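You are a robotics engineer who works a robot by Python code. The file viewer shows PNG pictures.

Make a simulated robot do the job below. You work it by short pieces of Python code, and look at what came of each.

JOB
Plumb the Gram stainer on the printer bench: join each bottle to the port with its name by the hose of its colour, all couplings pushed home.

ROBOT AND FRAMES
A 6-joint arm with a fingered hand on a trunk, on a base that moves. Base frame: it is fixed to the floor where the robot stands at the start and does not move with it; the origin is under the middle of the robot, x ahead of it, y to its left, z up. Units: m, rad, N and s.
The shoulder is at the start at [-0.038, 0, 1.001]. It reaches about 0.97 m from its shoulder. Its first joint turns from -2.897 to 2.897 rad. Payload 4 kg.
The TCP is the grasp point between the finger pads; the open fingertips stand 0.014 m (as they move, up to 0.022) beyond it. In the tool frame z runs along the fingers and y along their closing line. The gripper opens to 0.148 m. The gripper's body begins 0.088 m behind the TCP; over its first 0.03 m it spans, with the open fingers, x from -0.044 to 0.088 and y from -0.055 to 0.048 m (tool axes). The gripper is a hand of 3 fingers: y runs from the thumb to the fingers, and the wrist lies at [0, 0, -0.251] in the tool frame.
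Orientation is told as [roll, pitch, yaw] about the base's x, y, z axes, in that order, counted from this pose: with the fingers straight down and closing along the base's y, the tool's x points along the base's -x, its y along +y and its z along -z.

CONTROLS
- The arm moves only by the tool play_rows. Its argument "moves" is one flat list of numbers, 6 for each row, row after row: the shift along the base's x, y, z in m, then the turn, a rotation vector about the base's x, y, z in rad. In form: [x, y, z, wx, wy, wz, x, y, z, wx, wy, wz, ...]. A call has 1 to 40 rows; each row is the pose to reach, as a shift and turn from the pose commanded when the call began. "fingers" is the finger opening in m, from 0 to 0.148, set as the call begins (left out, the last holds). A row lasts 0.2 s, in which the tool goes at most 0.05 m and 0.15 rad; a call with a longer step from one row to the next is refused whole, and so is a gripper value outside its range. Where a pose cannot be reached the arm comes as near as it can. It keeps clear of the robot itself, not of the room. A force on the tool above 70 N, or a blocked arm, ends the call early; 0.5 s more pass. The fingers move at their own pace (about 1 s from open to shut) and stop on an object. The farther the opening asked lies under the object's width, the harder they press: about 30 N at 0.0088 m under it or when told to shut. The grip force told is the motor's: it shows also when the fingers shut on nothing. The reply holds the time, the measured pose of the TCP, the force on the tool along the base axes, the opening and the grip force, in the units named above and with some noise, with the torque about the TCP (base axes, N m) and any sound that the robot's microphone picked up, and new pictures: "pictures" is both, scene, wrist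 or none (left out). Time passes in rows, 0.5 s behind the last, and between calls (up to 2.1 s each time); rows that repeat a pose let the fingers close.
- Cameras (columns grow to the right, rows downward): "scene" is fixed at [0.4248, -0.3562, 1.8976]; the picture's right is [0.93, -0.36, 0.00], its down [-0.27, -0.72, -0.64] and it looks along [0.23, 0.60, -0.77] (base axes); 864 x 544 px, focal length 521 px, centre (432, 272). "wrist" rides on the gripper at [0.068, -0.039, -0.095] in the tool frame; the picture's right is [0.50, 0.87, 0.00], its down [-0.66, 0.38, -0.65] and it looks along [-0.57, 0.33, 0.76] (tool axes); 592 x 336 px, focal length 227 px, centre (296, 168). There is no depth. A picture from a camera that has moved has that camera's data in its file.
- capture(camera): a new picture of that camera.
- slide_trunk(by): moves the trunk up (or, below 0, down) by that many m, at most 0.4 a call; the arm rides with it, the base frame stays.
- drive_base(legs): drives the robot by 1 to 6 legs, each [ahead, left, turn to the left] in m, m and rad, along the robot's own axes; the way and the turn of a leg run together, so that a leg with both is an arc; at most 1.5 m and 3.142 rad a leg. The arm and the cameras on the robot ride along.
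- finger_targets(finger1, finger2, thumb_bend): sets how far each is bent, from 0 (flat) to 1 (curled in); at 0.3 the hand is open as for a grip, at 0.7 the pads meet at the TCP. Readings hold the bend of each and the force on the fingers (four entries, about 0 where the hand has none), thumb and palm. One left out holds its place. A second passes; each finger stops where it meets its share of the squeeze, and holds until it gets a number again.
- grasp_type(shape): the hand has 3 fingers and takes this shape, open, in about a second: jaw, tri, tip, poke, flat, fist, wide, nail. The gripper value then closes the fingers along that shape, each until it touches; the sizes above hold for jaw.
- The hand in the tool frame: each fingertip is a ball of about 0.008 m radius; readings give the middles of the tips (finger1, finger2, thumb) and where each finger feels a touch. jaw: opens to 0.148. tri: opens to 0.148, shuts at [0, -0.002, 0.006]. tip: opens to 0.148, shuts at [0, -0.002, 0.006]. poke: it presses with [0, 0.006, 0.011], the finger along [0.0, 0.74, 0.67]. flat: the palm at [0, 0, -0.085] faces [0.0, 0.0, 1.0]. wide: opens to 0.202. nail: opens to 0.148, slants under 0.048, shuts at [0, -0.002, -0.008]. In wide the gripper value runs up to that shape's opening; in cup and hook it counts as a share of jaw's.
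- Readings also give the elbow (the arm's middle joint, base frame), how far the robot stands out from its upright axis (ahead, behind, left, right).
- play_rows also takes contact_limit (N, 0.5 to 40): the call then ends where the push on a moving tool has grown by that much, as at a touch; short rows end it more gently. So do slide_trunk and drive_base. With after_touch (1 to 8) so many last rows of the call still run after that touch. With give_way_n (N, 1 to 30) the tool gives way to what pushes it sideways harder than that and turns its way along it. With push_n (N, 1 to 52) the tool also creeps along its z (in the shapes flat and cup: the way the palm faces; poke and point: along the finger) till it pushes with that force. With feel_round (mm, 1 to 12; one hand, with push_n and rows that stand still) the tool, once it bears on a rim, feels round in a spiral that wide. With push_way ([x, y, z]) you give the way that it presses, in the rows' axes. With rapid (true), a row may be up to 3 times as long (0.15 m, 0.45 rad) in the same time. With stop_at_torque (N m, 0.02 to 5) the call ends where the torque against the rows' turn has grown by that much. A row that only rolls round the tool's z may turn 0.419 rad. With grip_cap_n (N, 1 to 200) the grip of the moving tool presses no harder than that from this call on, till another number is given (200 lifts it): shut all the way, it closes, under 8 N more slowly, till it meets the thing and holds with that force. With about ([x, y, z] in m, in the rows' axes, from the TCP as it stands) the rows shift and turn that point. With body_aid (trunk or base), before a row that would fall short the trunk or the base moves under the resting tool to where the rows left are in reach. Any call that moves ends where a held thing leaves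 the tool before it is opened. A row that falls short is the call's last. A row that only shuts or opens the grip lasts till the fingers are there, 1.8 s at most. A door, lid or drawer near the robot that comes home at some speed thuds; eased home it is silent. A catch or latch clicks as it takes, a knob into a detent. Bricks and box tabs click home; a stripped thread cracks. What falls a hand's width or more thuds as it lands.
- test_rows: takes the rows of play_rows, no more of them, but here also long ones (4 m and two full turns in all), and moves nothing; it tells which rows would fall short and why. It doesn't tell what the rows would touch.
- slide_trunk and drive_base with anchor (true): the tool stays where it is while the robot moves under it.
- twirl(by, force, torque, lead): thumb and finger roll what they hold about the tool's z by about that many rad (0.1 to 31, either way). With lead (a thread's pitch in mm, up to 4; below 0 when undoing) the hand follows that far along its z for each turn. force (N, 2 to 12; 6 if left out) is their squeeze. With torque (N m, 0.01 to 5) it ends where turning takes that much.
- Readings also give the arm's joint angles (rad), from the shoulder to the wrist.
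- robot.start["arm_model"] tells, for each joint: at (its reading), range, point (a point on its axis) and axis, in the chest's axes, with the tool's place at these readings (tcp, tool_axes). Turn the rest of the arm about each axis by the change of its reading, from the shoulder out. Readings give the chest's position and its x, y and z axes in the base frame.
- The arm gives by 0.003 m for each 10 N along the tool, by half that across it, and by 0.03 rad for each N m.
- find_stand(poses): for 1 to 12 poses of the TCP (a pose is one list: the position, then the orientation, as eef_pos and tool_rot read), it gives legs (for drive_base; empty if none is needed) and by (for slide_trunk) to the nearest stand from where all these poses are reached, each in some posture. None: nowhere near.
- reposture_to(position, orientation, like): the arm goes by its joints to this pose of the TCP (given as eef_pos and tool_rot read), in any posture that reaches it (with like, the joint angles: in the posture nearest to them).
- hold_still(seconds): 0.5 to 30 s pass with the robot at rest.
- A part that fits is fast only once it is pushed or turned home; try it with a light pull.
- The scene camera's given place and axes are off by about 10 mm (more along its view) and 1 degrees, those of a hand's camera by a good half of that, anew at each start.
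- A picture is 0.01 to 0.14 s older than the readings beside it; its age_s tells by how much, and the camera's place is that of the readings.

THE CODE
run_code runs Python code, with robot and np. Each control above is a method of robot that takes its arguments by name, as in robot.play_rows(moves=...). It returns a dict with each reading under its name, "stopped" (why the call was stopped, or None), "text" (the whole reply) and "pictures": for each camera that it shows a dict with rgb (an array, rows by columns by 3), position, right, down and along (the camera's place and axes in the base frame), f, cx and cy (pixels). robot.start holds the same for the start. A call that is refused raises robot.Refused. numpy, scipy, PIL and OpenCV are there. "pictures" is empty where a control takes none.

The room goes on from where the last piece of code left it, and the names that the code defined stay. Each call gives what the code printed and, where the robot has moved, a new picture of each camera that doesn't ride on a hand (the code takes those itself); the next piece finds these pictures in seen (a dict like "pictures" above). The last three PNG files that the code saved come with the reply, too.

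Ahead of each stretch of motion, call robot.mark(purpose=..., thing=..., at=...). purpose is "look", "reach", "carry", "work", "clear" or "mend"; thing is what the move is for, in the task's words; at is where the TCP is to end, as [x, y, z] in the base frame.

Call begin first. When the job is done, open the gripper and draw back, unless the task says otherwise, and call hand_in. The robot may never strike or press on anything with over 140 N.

Request:
begin()

```text
The code runs in /workdir/runs/start0.
clock: 0.0
eef_pos: [0.2691, 0.2161, 1.2839]
tool_rot: [-0.002, 0.0, 0.0]
force: [-0.5, 0.3, -0.1]
torque: [-0.01, -0.04, -0.02]
width: 0.148
gripper_force: 0.1
shape: jaw
bend: [0.3, 0.3, 0.3]
finger forces: [0.0, 0.0, 0.1, 0.0, 0.0, 0.0]
fingertips: [[0.071, 0.0413, 0.0057], [-0.072, 0.0416, 0.0062], [0.0007, -0.0818, 0.0056]]
joint angles: [-0.836, -0.066, 0.0, 1.108, -0.159, 1.962, -0.805]
elbow: [0.0443, 0.0119, 1.3683]
trunk travel left (down, up): [-0.15, 0.167]
robot x, y, heading: [-0.0013, 0.0006, 0.0]
stands out: [0.352, 0.316, 0.33, 0.26]
chest position: [-0.067, -0.0005, 1.0068]
chest axes: [[0.9806, 0.0, -0.196], [0.0, 1.0, 0.0], [0.196, 0.0, 0.9806]]
at 0 s; pictures: scene
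```

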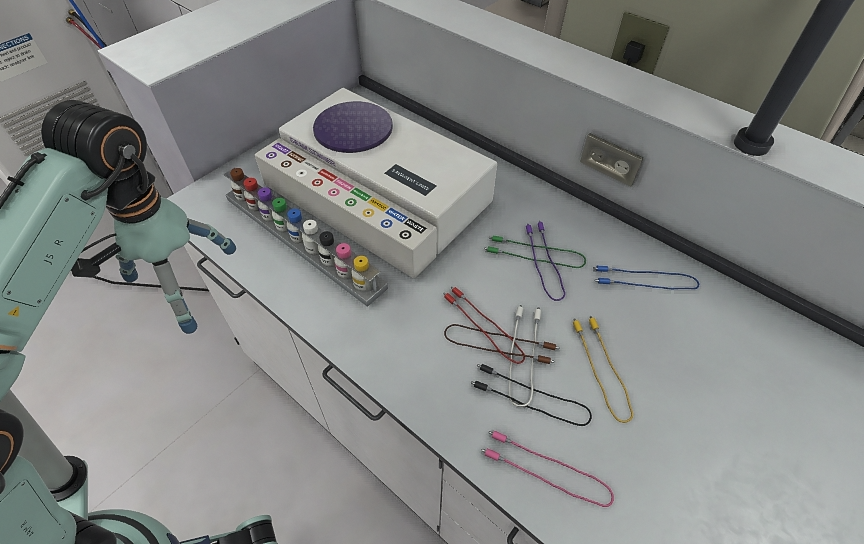

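```python
import numpy as np, cv2
from PIL import Image
print(robot.start.keys())
print(robot.start['arm_model'])
print(robot.start['text'] if 'text' in robot.start else '')
s=robot.capture(camera='scene')
print(s.keys())
p=s['pictures']['scene']
print({k:v for k,v in p.items() if k!='rgb'})
def crop(rgb,x0,y0,x1,y1,z,name):
    im=Image.fromarray(rgb).crop((x0,y0,x1,y1)).resize((int((x1-x0)*z),int((y1-y0)*z)),Image.LANCZOS); im.save(name)
# average of several
ims=[robot.capture(camera='scene')['pictures']['scene']['rgb'].astype(float) for i in range(8)]
S0=np.mean(ims,0).round().astype(np.uint8)
crop(S0,210,120,450,320,5,'a.png')
crop(S0,420,200,720,520,4,'b.png')
w=robot.capture(camera='wrist')['pictures']['wrist']
print({k:v for k,v in w.items() if k!='rgb'})
crop(w['rgb'],0,0,592,336,2,'c.png')
```

```text
dict_keys(['stopped', 'text', 'clock', 'eef_pos', 'tool_rot', 'force', 'torque', 'width', 'gripper_force', 'shape', 'bend', 'finger forces', 'fingertips', 'joint angles', 'elbow', 'trunk travel left (down, up)', 'robot x, y, heading', 'stands out', 'chest position', 'chest axes', 'pictures', 'arm_model'])
{'at': [-0.83566, -0.06615, 0.0, 1.10828, -0.15813, 1.96158, -0.80547], 'range': [[-2.86234, 2.86234], [-1.46608, 2.05949], [0.0, 0.0], [0.03491, 2.56563], [-2.86234, 2.86234], [-2.00713, 2.00713], [-3.00197, 3.00197]], 'point': [[0.03, 0.0, -0.1675], [0.03, 0.0, 0.0], [0.025, -0.0055, 0.1121], [0.0388, 0.0098, 0.3761], [0.09, 0.0664, 0.4647], [0.2261, 0.2169, 0.5832], [0.2399, 0.2169, 0.5146]], 'axis': [[0.0, 0.0, -1.0], [-0.7418, 0.6706, 0.0], [0.0, 0.0, 0.0], [-0.7418, 0.6706, 0.0], [0.5791, 0.6405, 0.5043], [-0.6793, 0.7212, -0.136], [0.1963, -0.0001, -0.9806]], 'slides': [False, False, False, False, False, False, False], 'tcp': [0.2753, 0.2169, 0.3374], 'tool_axes':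 [[-0.9806, 0.0001, -0.1963], [0.0001, 1.0, 0.0], [0.1963, -0.0001, -0.9806]]}
clock: 0.0
eef_pos: [0.2691, 0.2161, 1.2839]
tool_rot: [-0.002, 0.0, 0.0]
force: [-0.5, 0.3, -0.1]
torque: [-0.01, -0.04, -0.02]
width: 0.148
gripper_force: 0.1
shape: jaw
bend: [0.3, 0.3, 0.3]
finger forces: [0.0, 0.0, 0.1, 0.0, 0.0, 0.0]
fingertips: [[0.071, 0.0413, 0.0057], [-0.072, 0.0416, 0.0062], [0.0007, -0.0818, 0.0056]]
joint angles: [-0.836, -0.066, 0.0, 1.108, -0.159, 1.962, -0.805]
elbow: [0.0443, 0.0119, 1.3683]
trunk travel left (down, up): [-0.15, 0.167]
robot x, y, heading: [-0.0013, 0.0006, 0.0]
stands out: [0.352, 0.316, 0.33, 0.26]
chest position: [-0.067, -0.0005, 1.0068]
chest axes: [[0.9806, 0.0, -0.196], [0.0, 1.0, 0.0], [0.196, 0.0, 0.9806]]
dict_keys(['stopped', 'text', 'taken', 'pictures'])
{'position': array([ 0.4248, -0.3562,  1.8976]), 'right': array([ 0.9343, -0.3565,  0.    ]), 'down': array([-0.2738, -0.7176, -0.6404]), 'along': array([ 0.2283,  0.5983, -0.7681]), 'f': 520.6, 'cx': 432.0, 'cy': 272.0, 'age_s': 0.044}
{'position': array([0.201 , 0.179 , 1.3774]), 'right': array([-4.999e-01,  8.661e-01,  4.000e-04]), 'down': array([0.6551, 0.3778, 0.6543]), 'along': array([ 0.5665,  0.3274, -0.7562]), 'f': 227.3, 'cx': 296.0, 'cy': 168.0, 'age_s': 0.054}
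at 0 s; pictures: a.png, b.png, c.png
```

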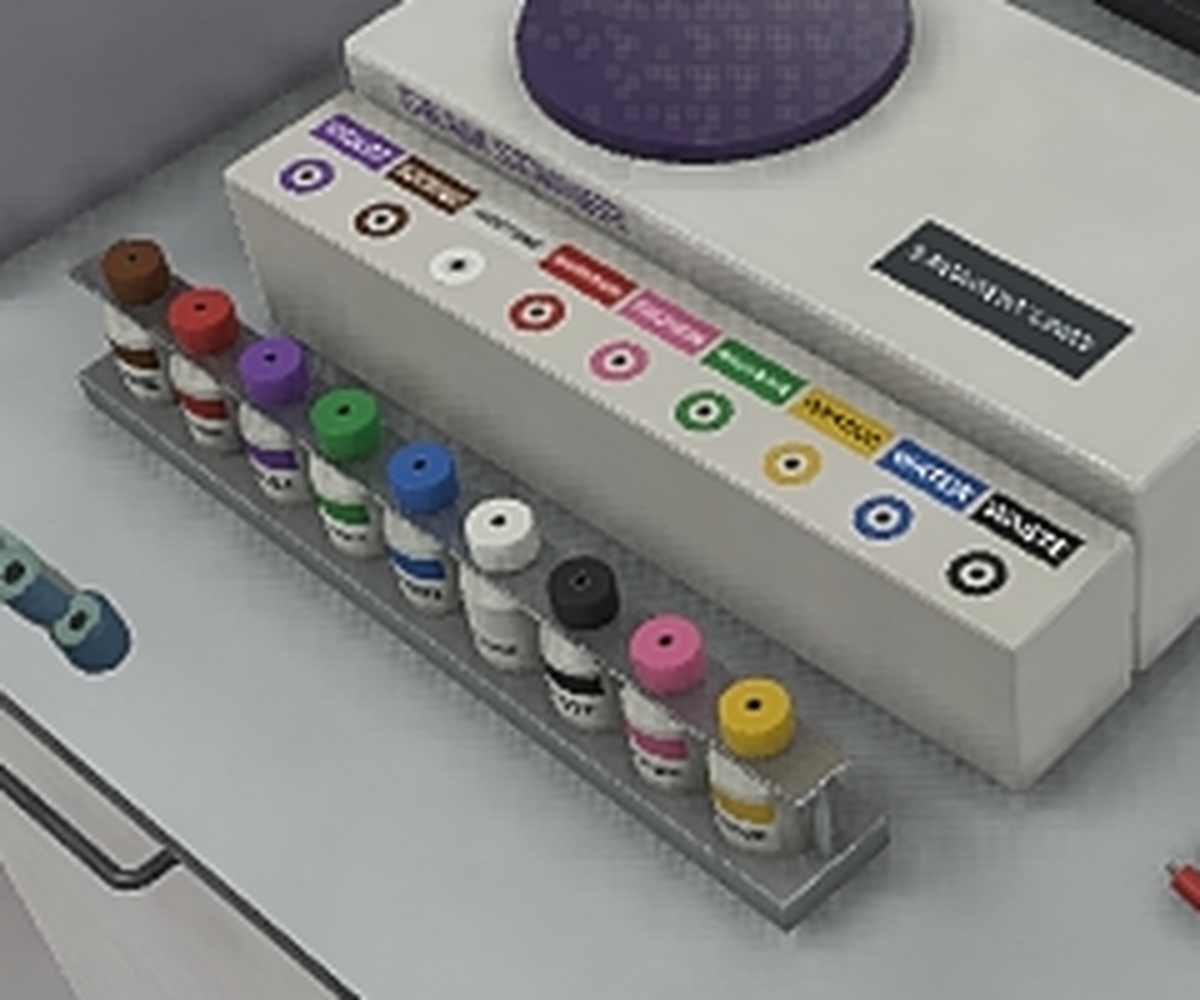

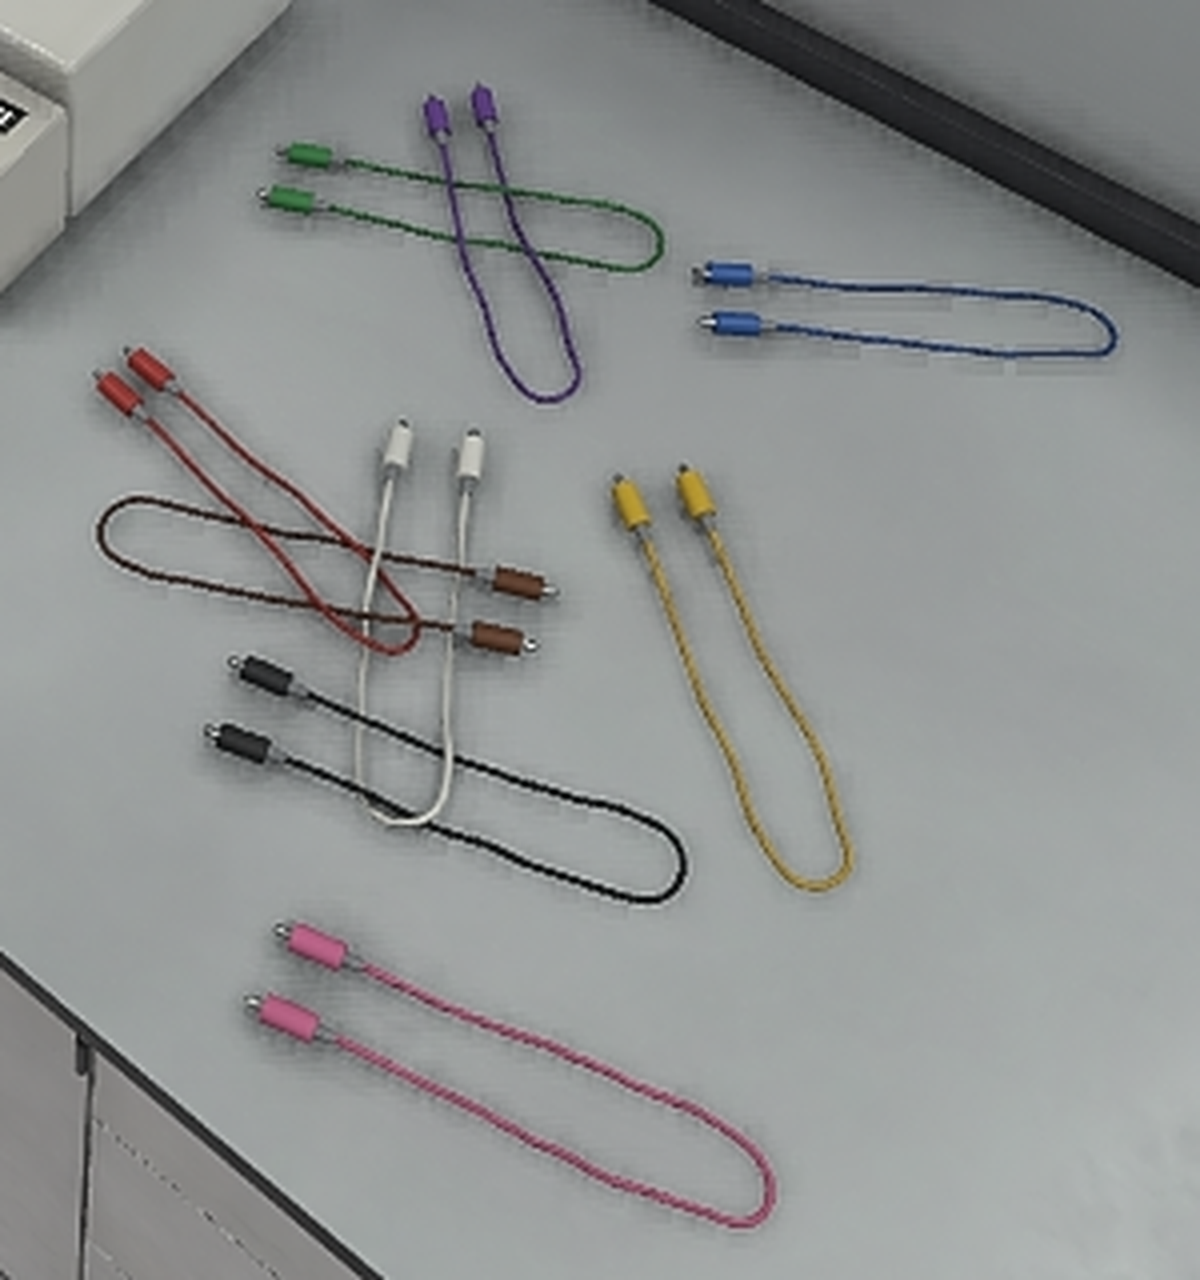

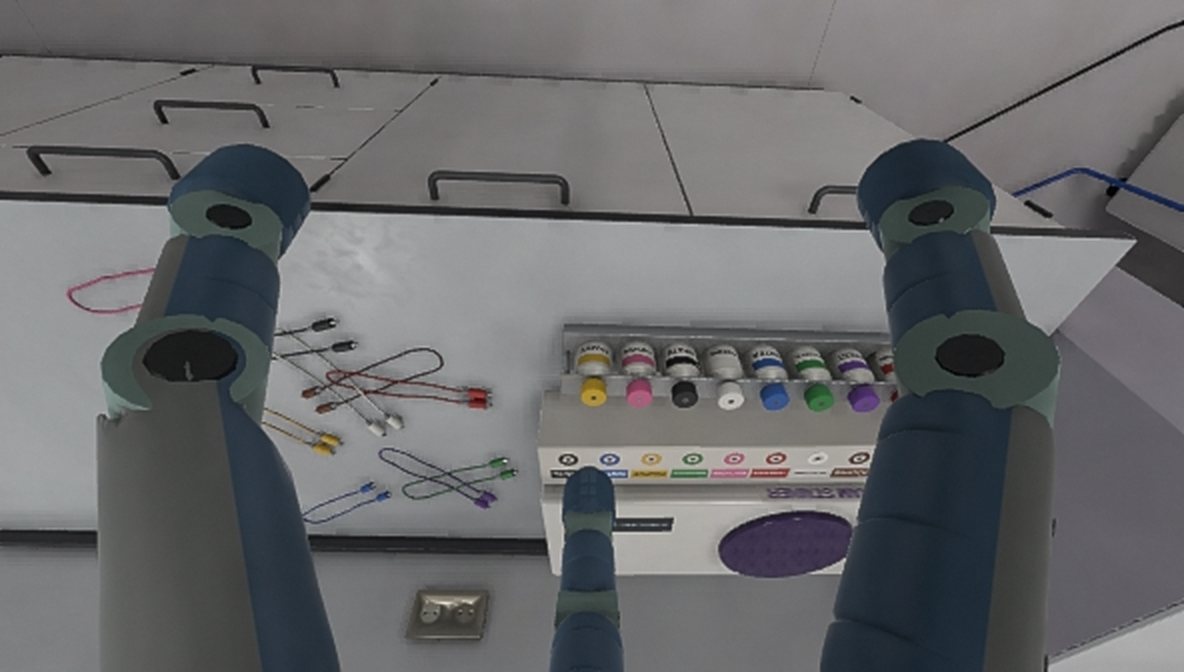

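```python
def grab(cam,n=6):
    ps=[robot.capture(camera=cam)['pictures'][cam] for i in range(n)]
    p=dict(ps[-1]); p['rgb']=np.mean([q['rgb'].astype(float) for q in ps],0).round().astype(np.uint8)
    for k in ['position','right','down','along']:
        p[k]=np.mean([np.array(q[k],float) for q in ps],0)
    return p
W0=grab('wrist',10); SC0=grab('scene',10)
from PIL import ImageDraw
def view(rgb,x0,y0,x1,y1,z,name,grid=10,marks=None,rot=False):
    x0,y0,x1,y1=[int(round(v)) for v in (x0,y0,x1,y1)]
    im=Image.fromarray(rgb).crop((x0,y0,x1,y1)).resize((int((x1-x0)*z),int((y1-y0)*z)),Image.BICUBIC)
    d=ImageDraw.Draw(im)
    if grid:
        for x in range((x0//grid+1)*grid,x1,grid):
            d.line([((x-x0)*z,0),((x-x0)*z,8)],fill=(255,255,0)); d.text(((x-x0)*z+2,8),str(x),fill=(255,255,0))
        for y in range((y0//grid+1)*grid,y1,grid):
            d.line([(0,(y-y0)*z),(8,(y-y0)*z)],fill=(255,255,0)); d.text((10,(y-y0)*z-5),str(y),fill=(255,255,0))
    if marks is not None:
        for m in marks:
            u,v=(m[0]-x0)*z,(m[1]-y0)*z
            c=m[2] if len(m)>2 else (0,255,255)
            d.line([(u-5,v),(u+5,v)],fill=c); d.line([(u,v-5),(u,v+5)],fill=c)
    im.save(name)
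view(W0['rgb'],260,150,460,260,7,'a.png')
view(W0['rgb'],120,145,280,275,8,'b.png')
view(SC0['rgb'],220,135,440,305,6,'c.png')
```

```text
at 0 s; pictures: a.png, b.png, c.png
```

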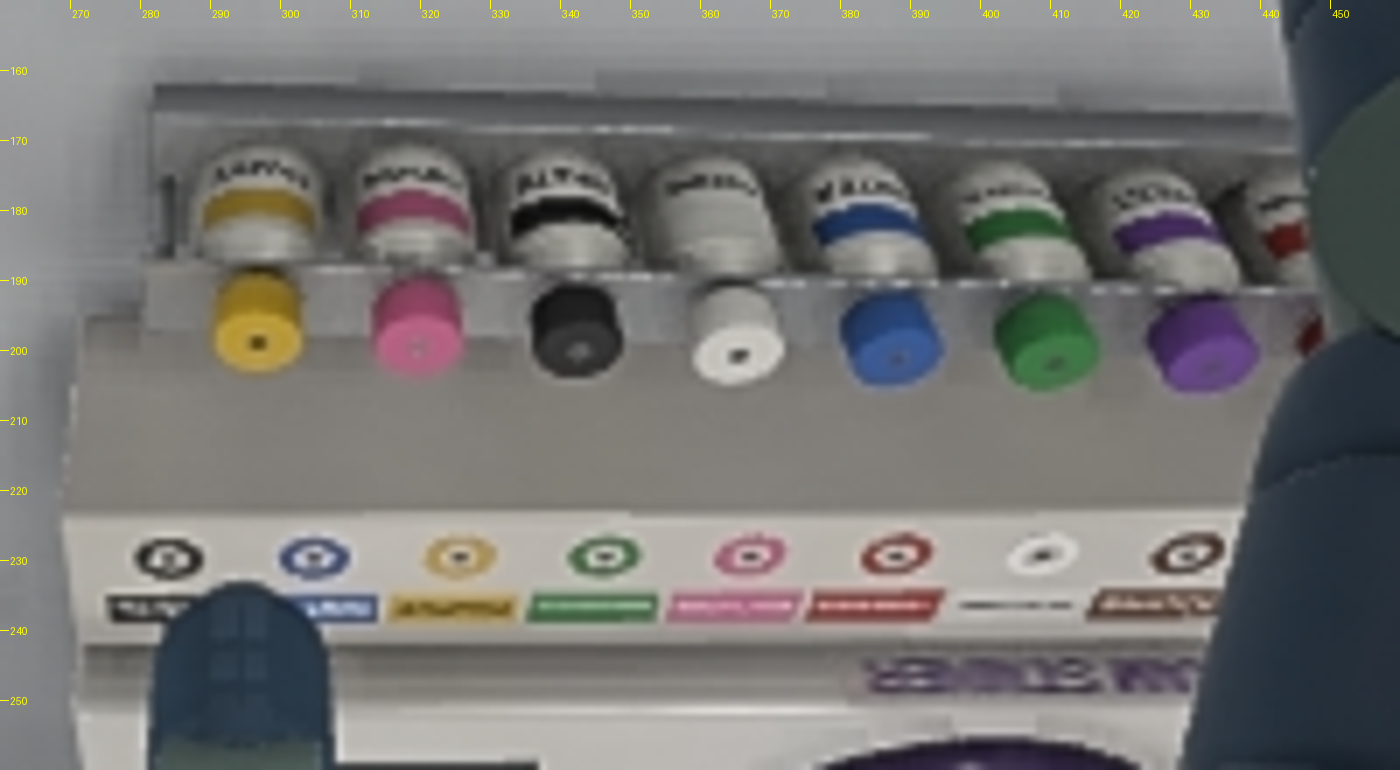

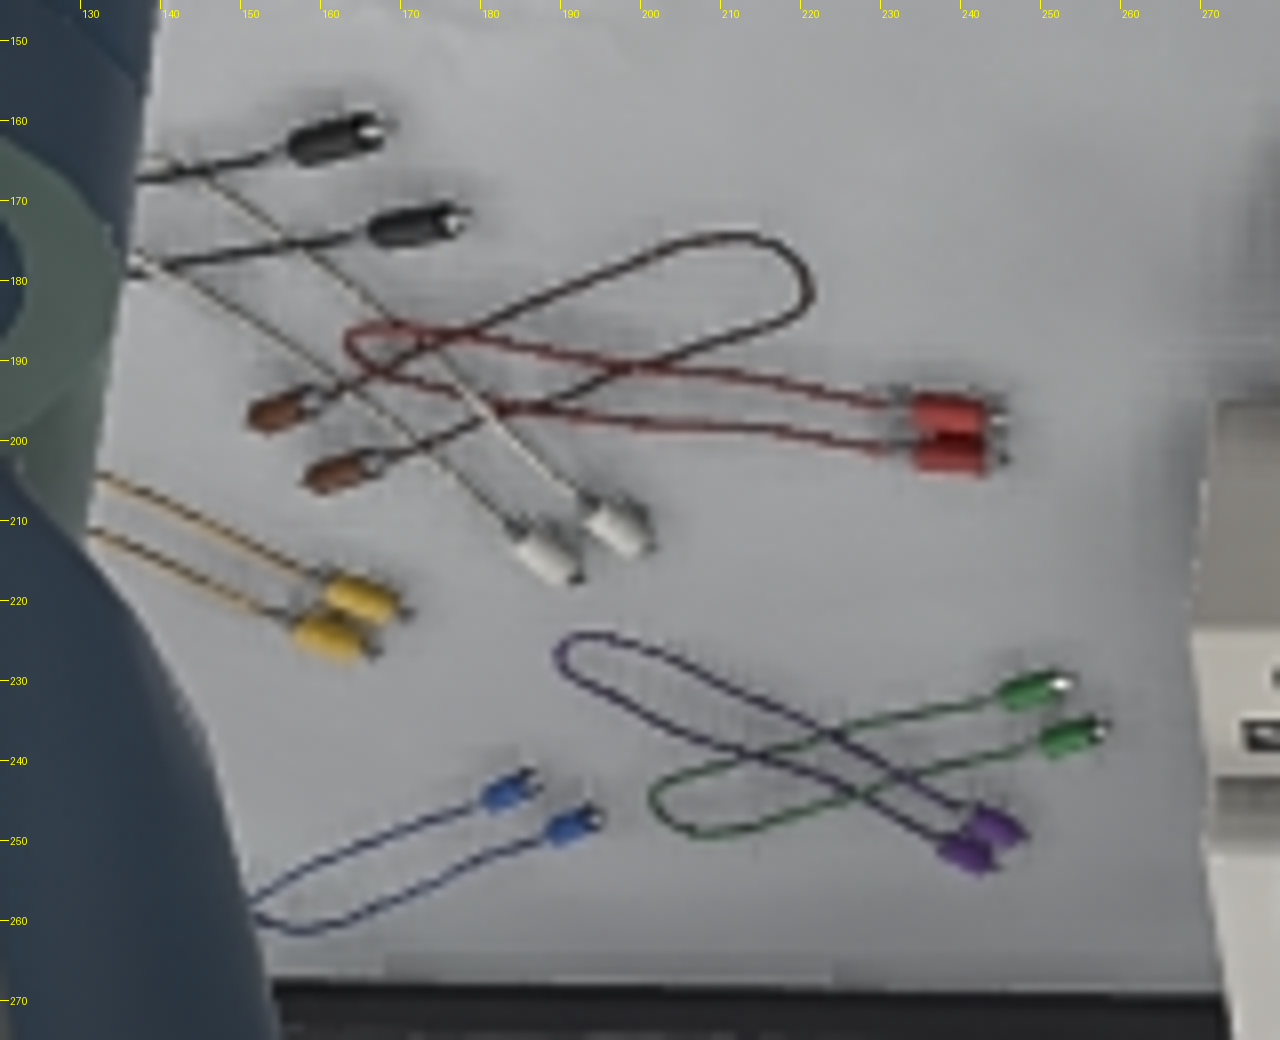

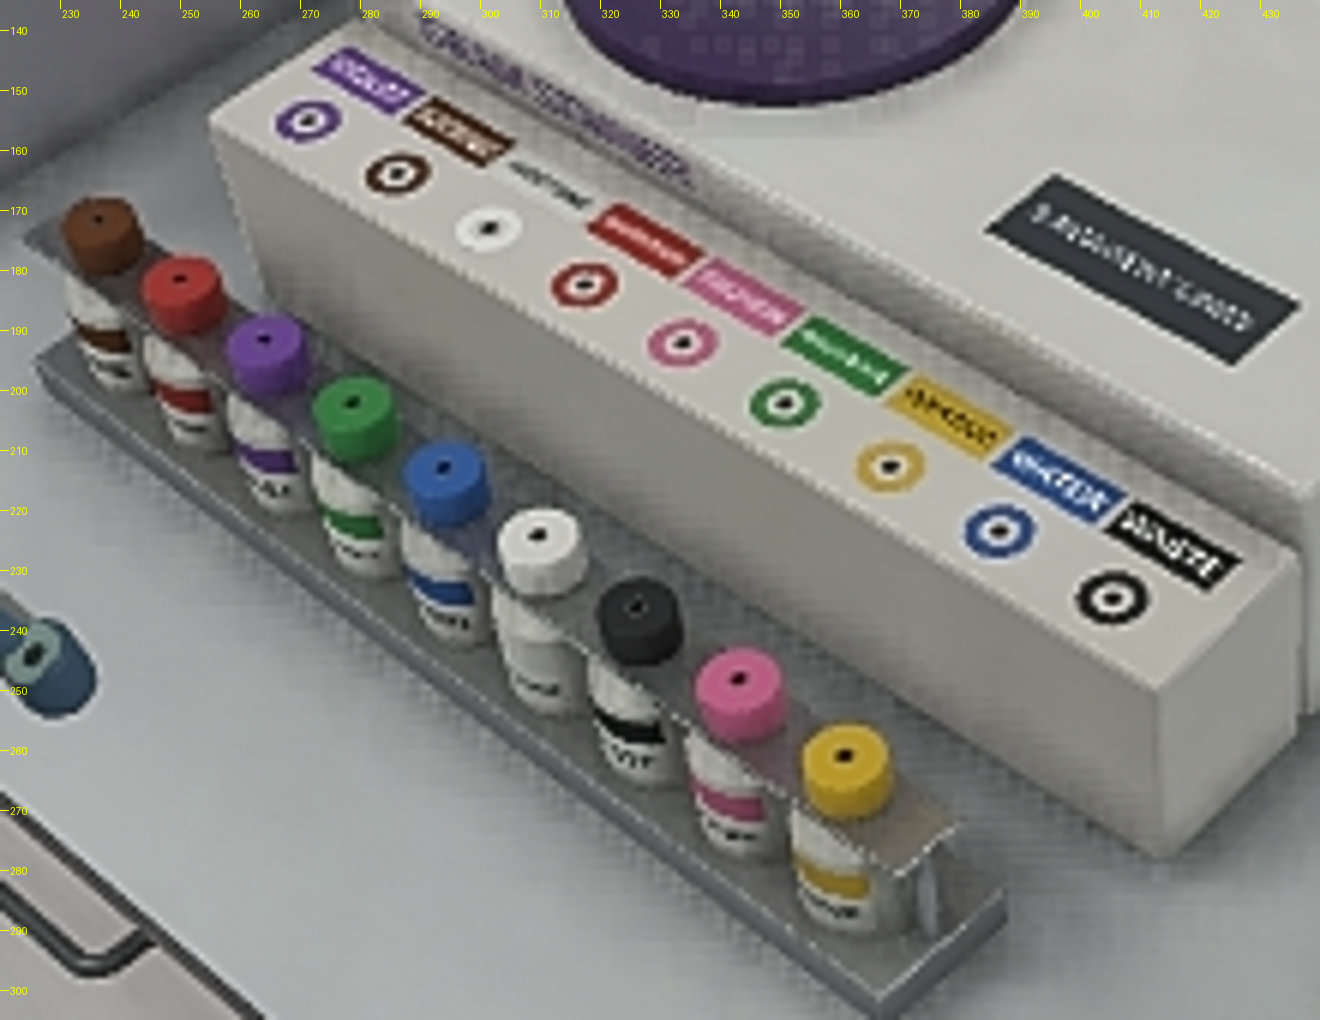

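```python
def ray(p,u,v):
    d=np.array(p['along'])+np.array(p['right'])*(u-p['cx'])/p['f']+np.array(p['down'])*(v-p['cy'])/p['f']
    return np.array(p['position'],float),d/np.linalg.norm(d)
def proj(p,X):
    d=np.asarray(X,float)-p['position']
    z=d@p['along']
    return np.stack([p['cx']+p['f']*(d@p['right'])/z,p['cy']+p['f']*(d@p['down'])/z],-1)
def tri(obs):
    A=np.zeros((3,3));b=np.zeros(3)
    R=[ray(*o) for o in obs]
    for o,d in R:
        M=np.eye(3)-np.outer(d,d);A+=M;b+=M@o
    X=np.linalg.solve(A,b)
    return X,[np.linalg.norm(np.cross(X-o,d)) for o,d in R]
def onz(p,u,v,z):
    o,d=ray(p,u,v);return o+d*(z-o[2])/d[2]
def C(x0,y0,z): return lambda a,b:(x0+a/z,y0+b/z)
cs=C(220,135,6); cw=C(260,150,7)
portS={'violet':cs(308,120),'brown':cs(397,173),'white':cs(489,228),'red':cs(584,284),'pink':cs(683,342),'green':cs(785,403),'yellow':cs(890,467),'blue':cs(999,531),'black':cs(1112,598)}
capS={'brown':cs(98,219),'red':cs(180,279),'violet':cs(264,339),'green':cs(352,402),'blue':cs(443,467),'white':cs(538,535),'black':cs(636,607),'pink':cs(738,679),'yellow':cs(844,755)}
portW={'black':cw(169,558),'blue':cw(314,557),'yellow':cw(459,556),'green':cw(605,556),'pink':cw(750,555),'red':cw(895,555),'white':cw(1042,554),'brown':cw(1187,554)}
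capW={'yellow':cw(258,343),'pink':cw(417,347),'black':cw(579,351),'white':cw(738,355),'blue':cw(897,358),'green':cw(1055,362),'violet':cw(1213,367)}
np.set_printoptions(precision=4,suppress=True,linewidth=150)
for k in portW: print('port',k,*tri([(SC0,*portS[k]),(W0,*portW[k])]))
for k in capW: print('cap',k,*tri([(SC0,*capS[k]),(W0,*capW[k])]))
cs2=C(420,200,4); cw2=C(120,145,8)
plS={'g1':cs2(290,199),'g2':cs2(309,155),'v1':cs2(436,116),'v2':cs2(484,105),'b1':cs2(736,324),'b2':cs2(729,274),'r1':cs2(118,392),'r2':cs2(149,370),'w1':cs2(398,447),'w2':cs2(470,457),'br1':cs2(497,638),'br2':cs2(518,582),'k1':cs2(243,743),'k2':cs2(266,675),'y1':cs2(630,504),'y2':cs2(694,493),'p1':cs2(288,1018),'p2':cs2(317,945)}
plW={'g1':cw2(1030,690),'g2':cw2(1070,737),'v1':cw2(995,826),'v2':cw2(966,854),'b1':cw2(508,791),'b2':cw2(572,825),'r1':cw2(948,411),'r2':cw2(950,455),'w1':cw2(619,527),'w2':cw2(548,556),'br1':cw2(277,411),'br2':cw2(335,473),'k1':cw2(332,139),'k2':cw2(412,225),'y1':cw2(362,598),'y2':cw2(328,637)}
for k in plW: print(k,*tri([(SC0,*plS[k]),(W0,*plW[k])]))
```

```text
port black [0.656  0.4141 1.0463] [np.float64(0.01281611008389353), np.float64(0.012816110083893575)]
port blue [0.6272 0.46   1.0479] [np.float64(0.0136399567539411), np.float64(0.01363995675394084)]
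port yellow [0.5986 0.5057 1.0493] [np.float64(0.014405474711367687), np.float64(0.014405474711367354)]
port green [0.5707 0.5523 1.0506] [np.float64(0.015396302605866878), np.float64(0.015396302605866937)]
port pink [0.5426 0.5984 1.0517] [np.float64(0.016541047701400767), np.float64(0.016541047701400673)]
port red [0.5146 0.6441 1.053 ] [np.float64(0.01744433612887208), np.float64(0.017444336128872286)]
port white [0.4871 0.6924 1.0524] [np.float64(0.018218116858642133), np.float64(0.018218116858642153)]
port brown [0.4598 0.7402 1.0524] [np.float64(0.01926434627726258), np.float64(0.019264346277262746)]
cap yellow [0.5419 0.3841 1.0394] [np.float64(0.010487768108049087), np.float64(0.010487768108049137)]
cap pink [0.5154 0.4292 1.0425] [np.float64(0.01164601770313518), np.float64(0.011646017703135154)]
cap black [0.4895 0.4756 1.0441] [np.float64(0.012364797127176178), np.float64(0.012364797127176036)]
cap white [0.464  0.5217 1.0462] [np.float64(0.01383298800675327), np.float64(0.013832988006752972)]
cap blue [0.4386 0.5684 1.0471] [np.float64(0.015158916153320566), np.float64(0.01515891615332057)]
cap green [0.4136 0.616  1.0473] [np.float64(0.016271447460577994), np.float64(0.016271447460578212)]
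cap violet [0.3888 0.665  1.0467] [np.float64(0.01726066576222456), np.float64(0.01726066576222477)]
g1 [0.8671 0.3852 0.9408] [np.float64(0.014257653854492255), np.float64(0.014257653854492548)]
g2 [0.8951 0.4156 0.939 ] [np.float64(0.014634049393980856), np.float64(0.01463404939398075)]
v1 [0.9851 0.4164 0.9383] [np.float64(0.01600007627529023), np.float64(0.016000076275290057)]
v2 [1.019  0.4149 0.937 ] [np.float64(0.01635309999735769), np.float64(0.01635309999735765)]
b1 [1.0738 0.2091 0.9331] [np.float64(0.013049084915336306), np.float64(0.013049084915336257)]
b2 [1.0908 0.2426 0.9332] [np.float64(0.013946534949305842), np.float64(0.013946534949305964)]
r1 [0.7122 0.2885 0.9426] [np.float64(0.011073984920782508), np.float64(0.011073984920782468)]
r2 [0.7355 0.2978 0.9415] [np.float64(0.010769229414931287), np.float64(0.010769229414931058)]
w1 [0.8472 0.2024 0.9354] [np.float64(0.010333936105120102), np.float64(0.010333936105119906)]
w2 [0.8825 0.1828 0.9336] [np.float64(0.010500541314110328), np.float64(0.010500541314110145)]
br1 [0.8403 0.0763 0.9352] [np.float64(0.008588760088397719), np.float64(0.008588760088397625)]
br2 [0.8665 0.101  0.9361] [np.float64(0.009620265323652177), np.float64(0.009620265323652356)]
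k1 [0.6918 0.0711 0.9352] [np.float64(0.006036634570726863), np.float64(0.0060366345707268615)]
k2 [0.7182 0.1008 0.9358] [np.float64(0.0072251243051546146), np.float64(0.007225124305154545)]
y1 [0.9499 0.1236 0.9328] [np.float64(0.0107060843902237), np.float64(0.010706084390223818)]
y2 [0.9862 0.1164 0.933 ] [np.float64(0.011495494910982049), np.float64(0.011495494910981934)]
at 0 s; pictures: none, as the robot has not moved
```

```python
import os
print(os.cpu_count())
from scipy.spatial.transform import Rotation as Rot
R0=np.diag([-1.,1,-1])
def Rof(rpy): return Rot.from_euler('xyz',rpy).as_matrix()@R0
def rpyof(R): return Rot.from_matrix(R@R0.T).as_euler('xyz')
st=robot.start
Rt=Rof(st['tool_rot']); tp=np.array(st['eef_pos'])
tips=np.array(st['fingertips'])@Rt.T+tp
view(SC0['rgb'],60,170,260,350,6,'a.png',marks=proj(SC0,tips))
view(W0['rgb'],0,0,592,336,2.4,'b.png',grid=20,marks=proj(W0,tips))
view(SC0['rgb'],435,280,605,430,8,'c.png')
print(proj(SC0,tips),proj(W0,tips))
print(Rt.T@(W0['position']-tp),Rt.T@W0['right'],Rt.T@W0['down'],Rt.T@W0['along'])
```

```text
2
[[148.6957 284.1573]
 [244.4124 259.0092]
 [204.1241 334.0069]] [[454.9562  82.572 ]
 [293.5775 238.7628]
 [128.558   81.4051]]
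[ 0.0681 -0.0373 -0.0934] [ 0.4999  0.8661 -0.0021] [-0.6551  0.3765 -0.6551] [-0.5665  0.3289  0.7555]
at 0 s; pictures: a.png, b.png, c.png
```

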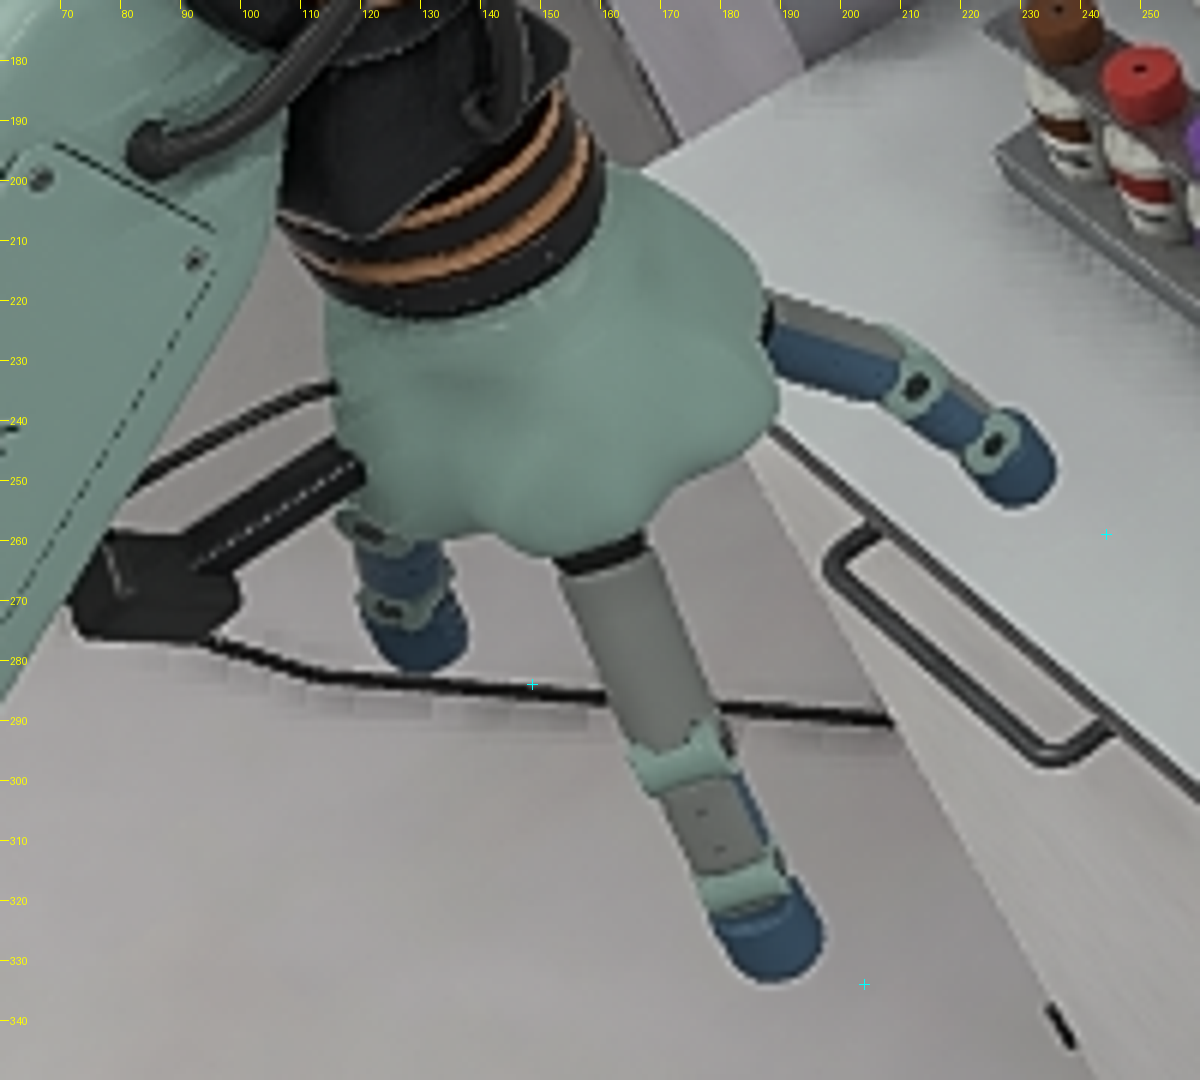

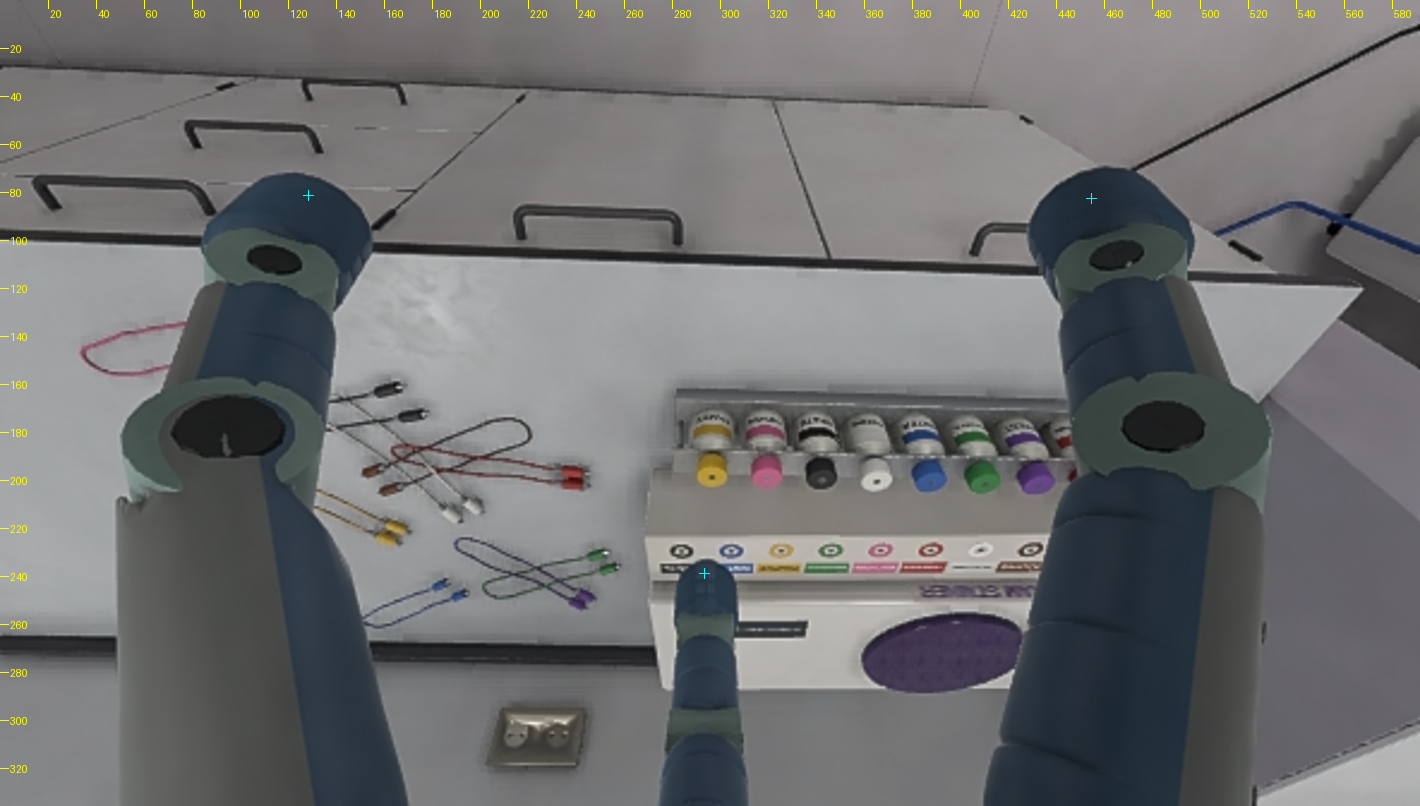

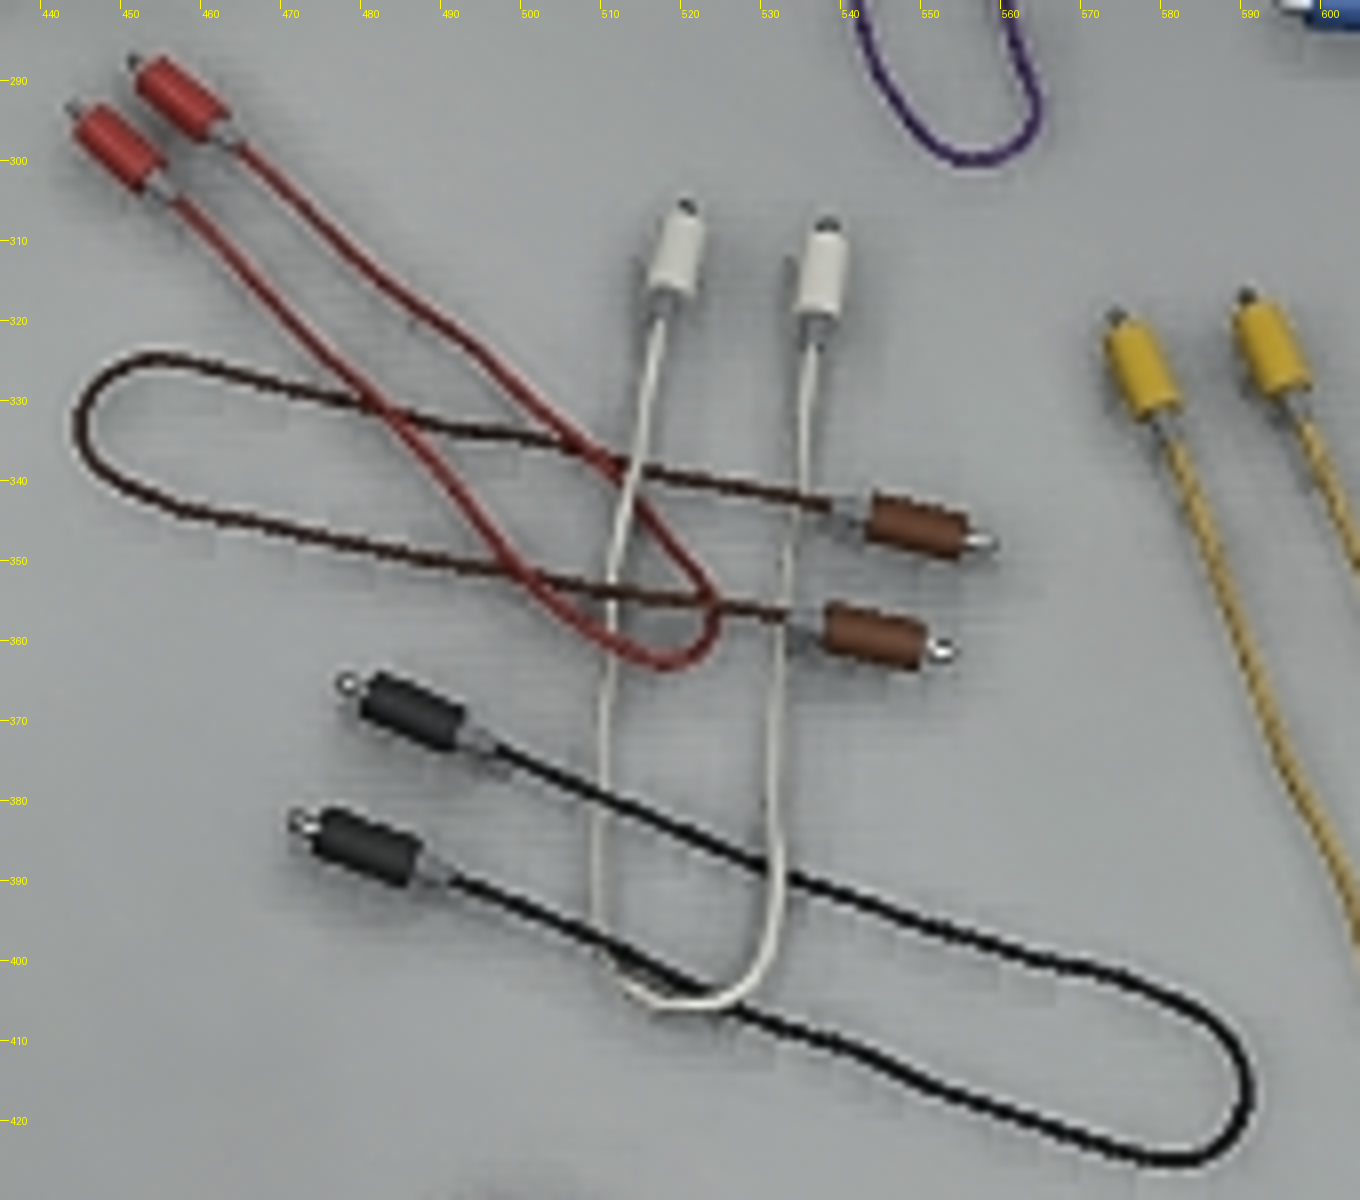

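```python
for i in range(4):
    w=robot.capture(camera='wrist')['pictures']['wrist']; print([np.round(w[k],6).tolist() for k in ['position','right','down','along']])
from scipy.optimize import least_squares
PORTS=['violet','brown','white','red','pink','green','yellow','blue','black']
CAPS=['brown','red','violet','green','blue','white','black','pink','yellow']
def corr(p,c):
    # c: 3 shift (camera axes), 3 rotvec (camera axes)
    M=np.stack([p['right'],p['down'],p['along']],1).astype(float)
    U,_,Vt=np.linalg.svd(M); M=U@Vt
    M2=M@Rot.from_rotvec(c[3:6]).as_matrix()
    q=dict(p); q['position']=np.array(p['position'],float)+M@c[:3]; q['right'],q['down'],q['along']=M2.T
    return q
tipS=np.array([[130,275.5],[229.3,248.5],[189,326.5]])
tipW=np.array([[462,84],[294,243],[122,86]])
def row(x,i): # x: px,py,pz,ang,pitch
    return np.array([x[0],x[1],x[2]])+(4-i)*x[4]*np.array([-np.sin(x[3]),np.cos(x[3]),0])
keys=list(plW)
def res(x):
    S=corr(SC0,x[:6]);W=corr(W0,x[6:12]);r=[]
    for i,k in enumerate(PORTS):
        X=row(x[12:17],i); r+=list((proj(S,X)-portS[k])/0.25)
        if k in portW: r+=list((proj(W,X)-portW[k])/0.25)
    for i,k in enumerate(CAPS):
        X=row(x[17:22],i); r+=list((proj(S,X)-capS[k])/0.3)
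        if k in capW: r+=list((proj(W,X)-capW[k])/0.3)
    for j,k in enumerate(keys):
        X=np.array([x[23+2*j],x[24+2*j],x[22]])
        r+=list((proj(S,X)-plS[k])/0.4)+list((proj(W,X)-plW[k])/0.4)
    r+=list(((proj(S,tips)-tipS)/1.5).ravel())+list(((proj(W,tips)-tipW)/5).ravel())
    r+=list(x[:3]/0.012)+list(x[3:6]/0.017)+list(x[6:9]/0.005)+list(x[9:12]/0.01)
    return np.array(r)
x0=np.r_[np.zeros(12),0.54,0.6,1.05,0.54,0.054,0.44,0.57,1.04,0.54,0.054,0.935,np.concatenate([onz(SC0,*plS[k],0.935)[:2] for k in keys])]
sol=least_squares(res,x0); x=sol.x
sd=np.sqrt(np.diag(np.linalg.inv(sol.jac.T@sol.jac)))
print(np.sqrt(np.mean(sol.fun**2)));print(x[:6],x[6:12]);print(x[12:17],x[17:22],x[22]);print(sd[:23])
print(sol.fun[-24:])
cS=x[:6].copy();cW=x[6:12].copy();PR=x[12:17].copy();CR=x[17:22].copy();zP=x[22]
S=corr(SC0,cS)
zb=zP-0.008
for n,uv in {'edge1':(200,251),'edge2':(441,457),'edge3':(540,540),'leftcorner':(168,197)}.items(): print(n,onz(S,*uv,zb))
for k in plS: print(k,onz(S,*plS[k],zP))
```

```text
[[0.201, 0.179, 1.3774], [-0.4999, 0.8661, 0.0004], [0.6551, 0.3778, 0.6543], [0.5665, 0.3274, -0.7562]]
[[0.201, 0.179, 1.3774], [-0.4999, 0.8661, 0.0004], [0.6551, 0.3778, 0.6543], [0.5665, 0.3274, -0.7562]]
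[[0.201, 0.179, 1.3774], [-0.4999, 0.8661, 0.0004], [0.6551, 0.3778, 0.6543], [0.5665, 0.3274, -0.7562]]
[[0.201, 0.179, 1.3774], [-0.4999, 0.8661, 0.0004], [0.6551, 0.3778, 0.6543], [0.5665, 0.3274, -0.7562]]
0.3802311758366508
[ 0.0032 -0.0003  0.0134 -0.0206  0.0167  0.007 ] [-0.0002 -0.0038  0.0027 -0.0059 -0.0012  0.002 ]
[0.5662 0.6125 1.0173 0.5277 0.0566] [0.4609 0.5907 1.0048 0.4807 0.0565] 0.9097335469123304
[0.0052 0.0046 0.0084 0.0048 0.0052 0.0057 0.0014 0.0013 0.0016 0.0032 0.0051 0.0052 0.0048 0.006  0.0043 0.0074 0.0006 0.0038 0.0056 0.0043 0.0073
 0.0007 0.0057]
[ 0.1883  0.3431 -0.1909  0.6968 -0.6882  0.1147 -0.3422  0.6723  0.0331  0.0453  0.4399  0.2057  0.2696 -0.027   1.1194 -1.2093  0.9819  0.4107
 -0.0317 -0.7684  0.531  -0.5932 -0.1198  0.2007]
edge1 [0.2179 0.653  0.9017]
edge2 [ 0.5812 -0.0418  0.9017]
edge3 [ 0.6853 -0.2362  0.9017]
leftcorner [0.1593 0.8849 0.9017]
g1 [0.8959 0.3846 0.9097]
g2 [0.9234 0.4136 0.9097]
v1 [1.0149 0.4143 0.9097]
v2 [1.0486 0.4116 0.9097]
b1 [1.1001 0.1988 0.9097]
b2 [1.1177 0.233  0.9097]
r1 [0.7382 0.2875 0.9097]
r2 [0.7612 0.2954 0.9097]
w1 [0.8711 0.1939 0.9097]
w2 [0.9059 0.1729 0.9097]
br1 [0.8627 0.0657 0.9097]
br2 [0.8903 0.0916 0.9097]
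k1 [0.7112 0.0602 0.9097]
k2 [0.739  0.091  0.9097]
y1 [0.9736 0.1125 0.9097]
y2 [1.0108 0.1057 0.9097]
p1 [ 0.6709 -0.0753  0.9097]
p2 [ 0.6993 -0.0488  0.9097]
at 0 s; pictures: none, as the robot has not moved
```

```python
ang=0.483
U=np.array([np.cos(ang),np.sin(ang),0]);V=np.array([-np.sin(ang),np.cos(ang),0]);Z=np.array([0,0,1.])
B=np.stack([U,V,Z],1)
def b2w(u,v,z): return B@np.array([u,v,z],float)
def w2b(X): return np.asarray(X)@B
def topview(p,z,name,u0=0.4,u1=1.25,v0=-0.75,v1=0.7,res=0.001,marks=None):
    us=np.arange(u1,u0,-res);vs=np.arange(v1,v0,-res)
    VV,UU=np.meshgrid(vs,us)
    X=UU[...,None]*U+VV[...,None]*V+z*Z
    uv=proj(p,X).astype(np.float32)-0.5
    im=Image.fromarray(cv2.remap(p['rgb'],uv[...,0],uv[...,1],cv2.INTER_CUBIC))
    d=ImageDraw.Draw(im); g=0.1 if res>=0.0006 else (0.02 if res>0.00015 else 0.01)
    for v in np.arange(np.ceil(v0/g)*g,v1,g):
        d.line([((v1-v)/res,0),((v1-v)/res,10)],fill=(255,255,0)); d.text(((v1-v)/res+2,10),'%.2f'%v,fill=(255,255,0))
    for u in np.arange(np.ceil(u0/g)*g,u1,g):
        d.line([(0,(u1-u)/res),(10,(u1-u)/res)],fill=(255,255,0)); d.text((12,(u1-u)/res-5),'%.2f'%u,fill=(255,255,0))
    if marks is not None:
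        for m in marks:
            a,b=(v1-m[1])/res,(u1-m[0])/res
            d.line([(a-5,b),(a+5,b)],fill=(0,255,255)); d.line([(a,b-5),(a,b+5)],fill=(0,255,255))
    im.save(name)
topview(S,zP,'a.png')
def penR(head,th):
    # tool pose to take a plug whose tip points along bench heading 'head'; thumb on top; th = tool z below horizontal
    f=np.cos(head)*U+np.sin(head)*V
    z=np.cos(th)*f-np.sin(th)*Z; y=-np.sin(th)*f-np.cos(th)*Z
    return np.stack([np.cross(y,z),y,z],1)
def insR(lean,th):
    # plug vertical, wrist leaning toward bench heading 'lean'
    f=np.cos(lean)*U+np.sin(lean)*V
    z=-np.cos(th)*Z-np.sin(th)*f; y=np.sin(th)*Z-np.cos(th)*f
    return np.stack([np.cross(y,z),y,z],1)
def pose(X,R): return list(map(float,X))+list(map(float,rpyof(R)))
D=np.radians
for k,h in [('p1',5),('v1',55),('v2',55),('b1',30),('g1',30),('br1',-150)]:
    X=onz(S,*plS[k],zP)+[0,0,0.01]
    try: r=robot.find_stand(poses=[pose(X,penR(D(h+0),D(30)))]); print(k,w2b(X),r['text'])
    except Exception as e: print(k,e)
print(r)
```

```text
p1 [ 0.5592 -0.3783  0.9197] legs: []
by: 0.0
v1 [ 1.0912 -0.1045  0.9197] legs: None
by: None
v2 [ 1.1198 -0.1225  0.9197] legs: None
by: None
b1 [ 1.0666 -0.3349  0.9197] legs: [[0.375, -0.225, 0.0]]
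by: 0.1
g1 [ 0.972  -0.0754  0.9197] legs: [[0.3, -0.075, 0.0]]
by: 0.0
br1 [ 0.7945 -0.3425  0.9197] legs: None
by: None
{'stopped': None, 'text': 'legs: None\nby: None', 'legs': None, 'by': None, 'pictures': {}}
at 0 s; pictures: scene, a.png
```

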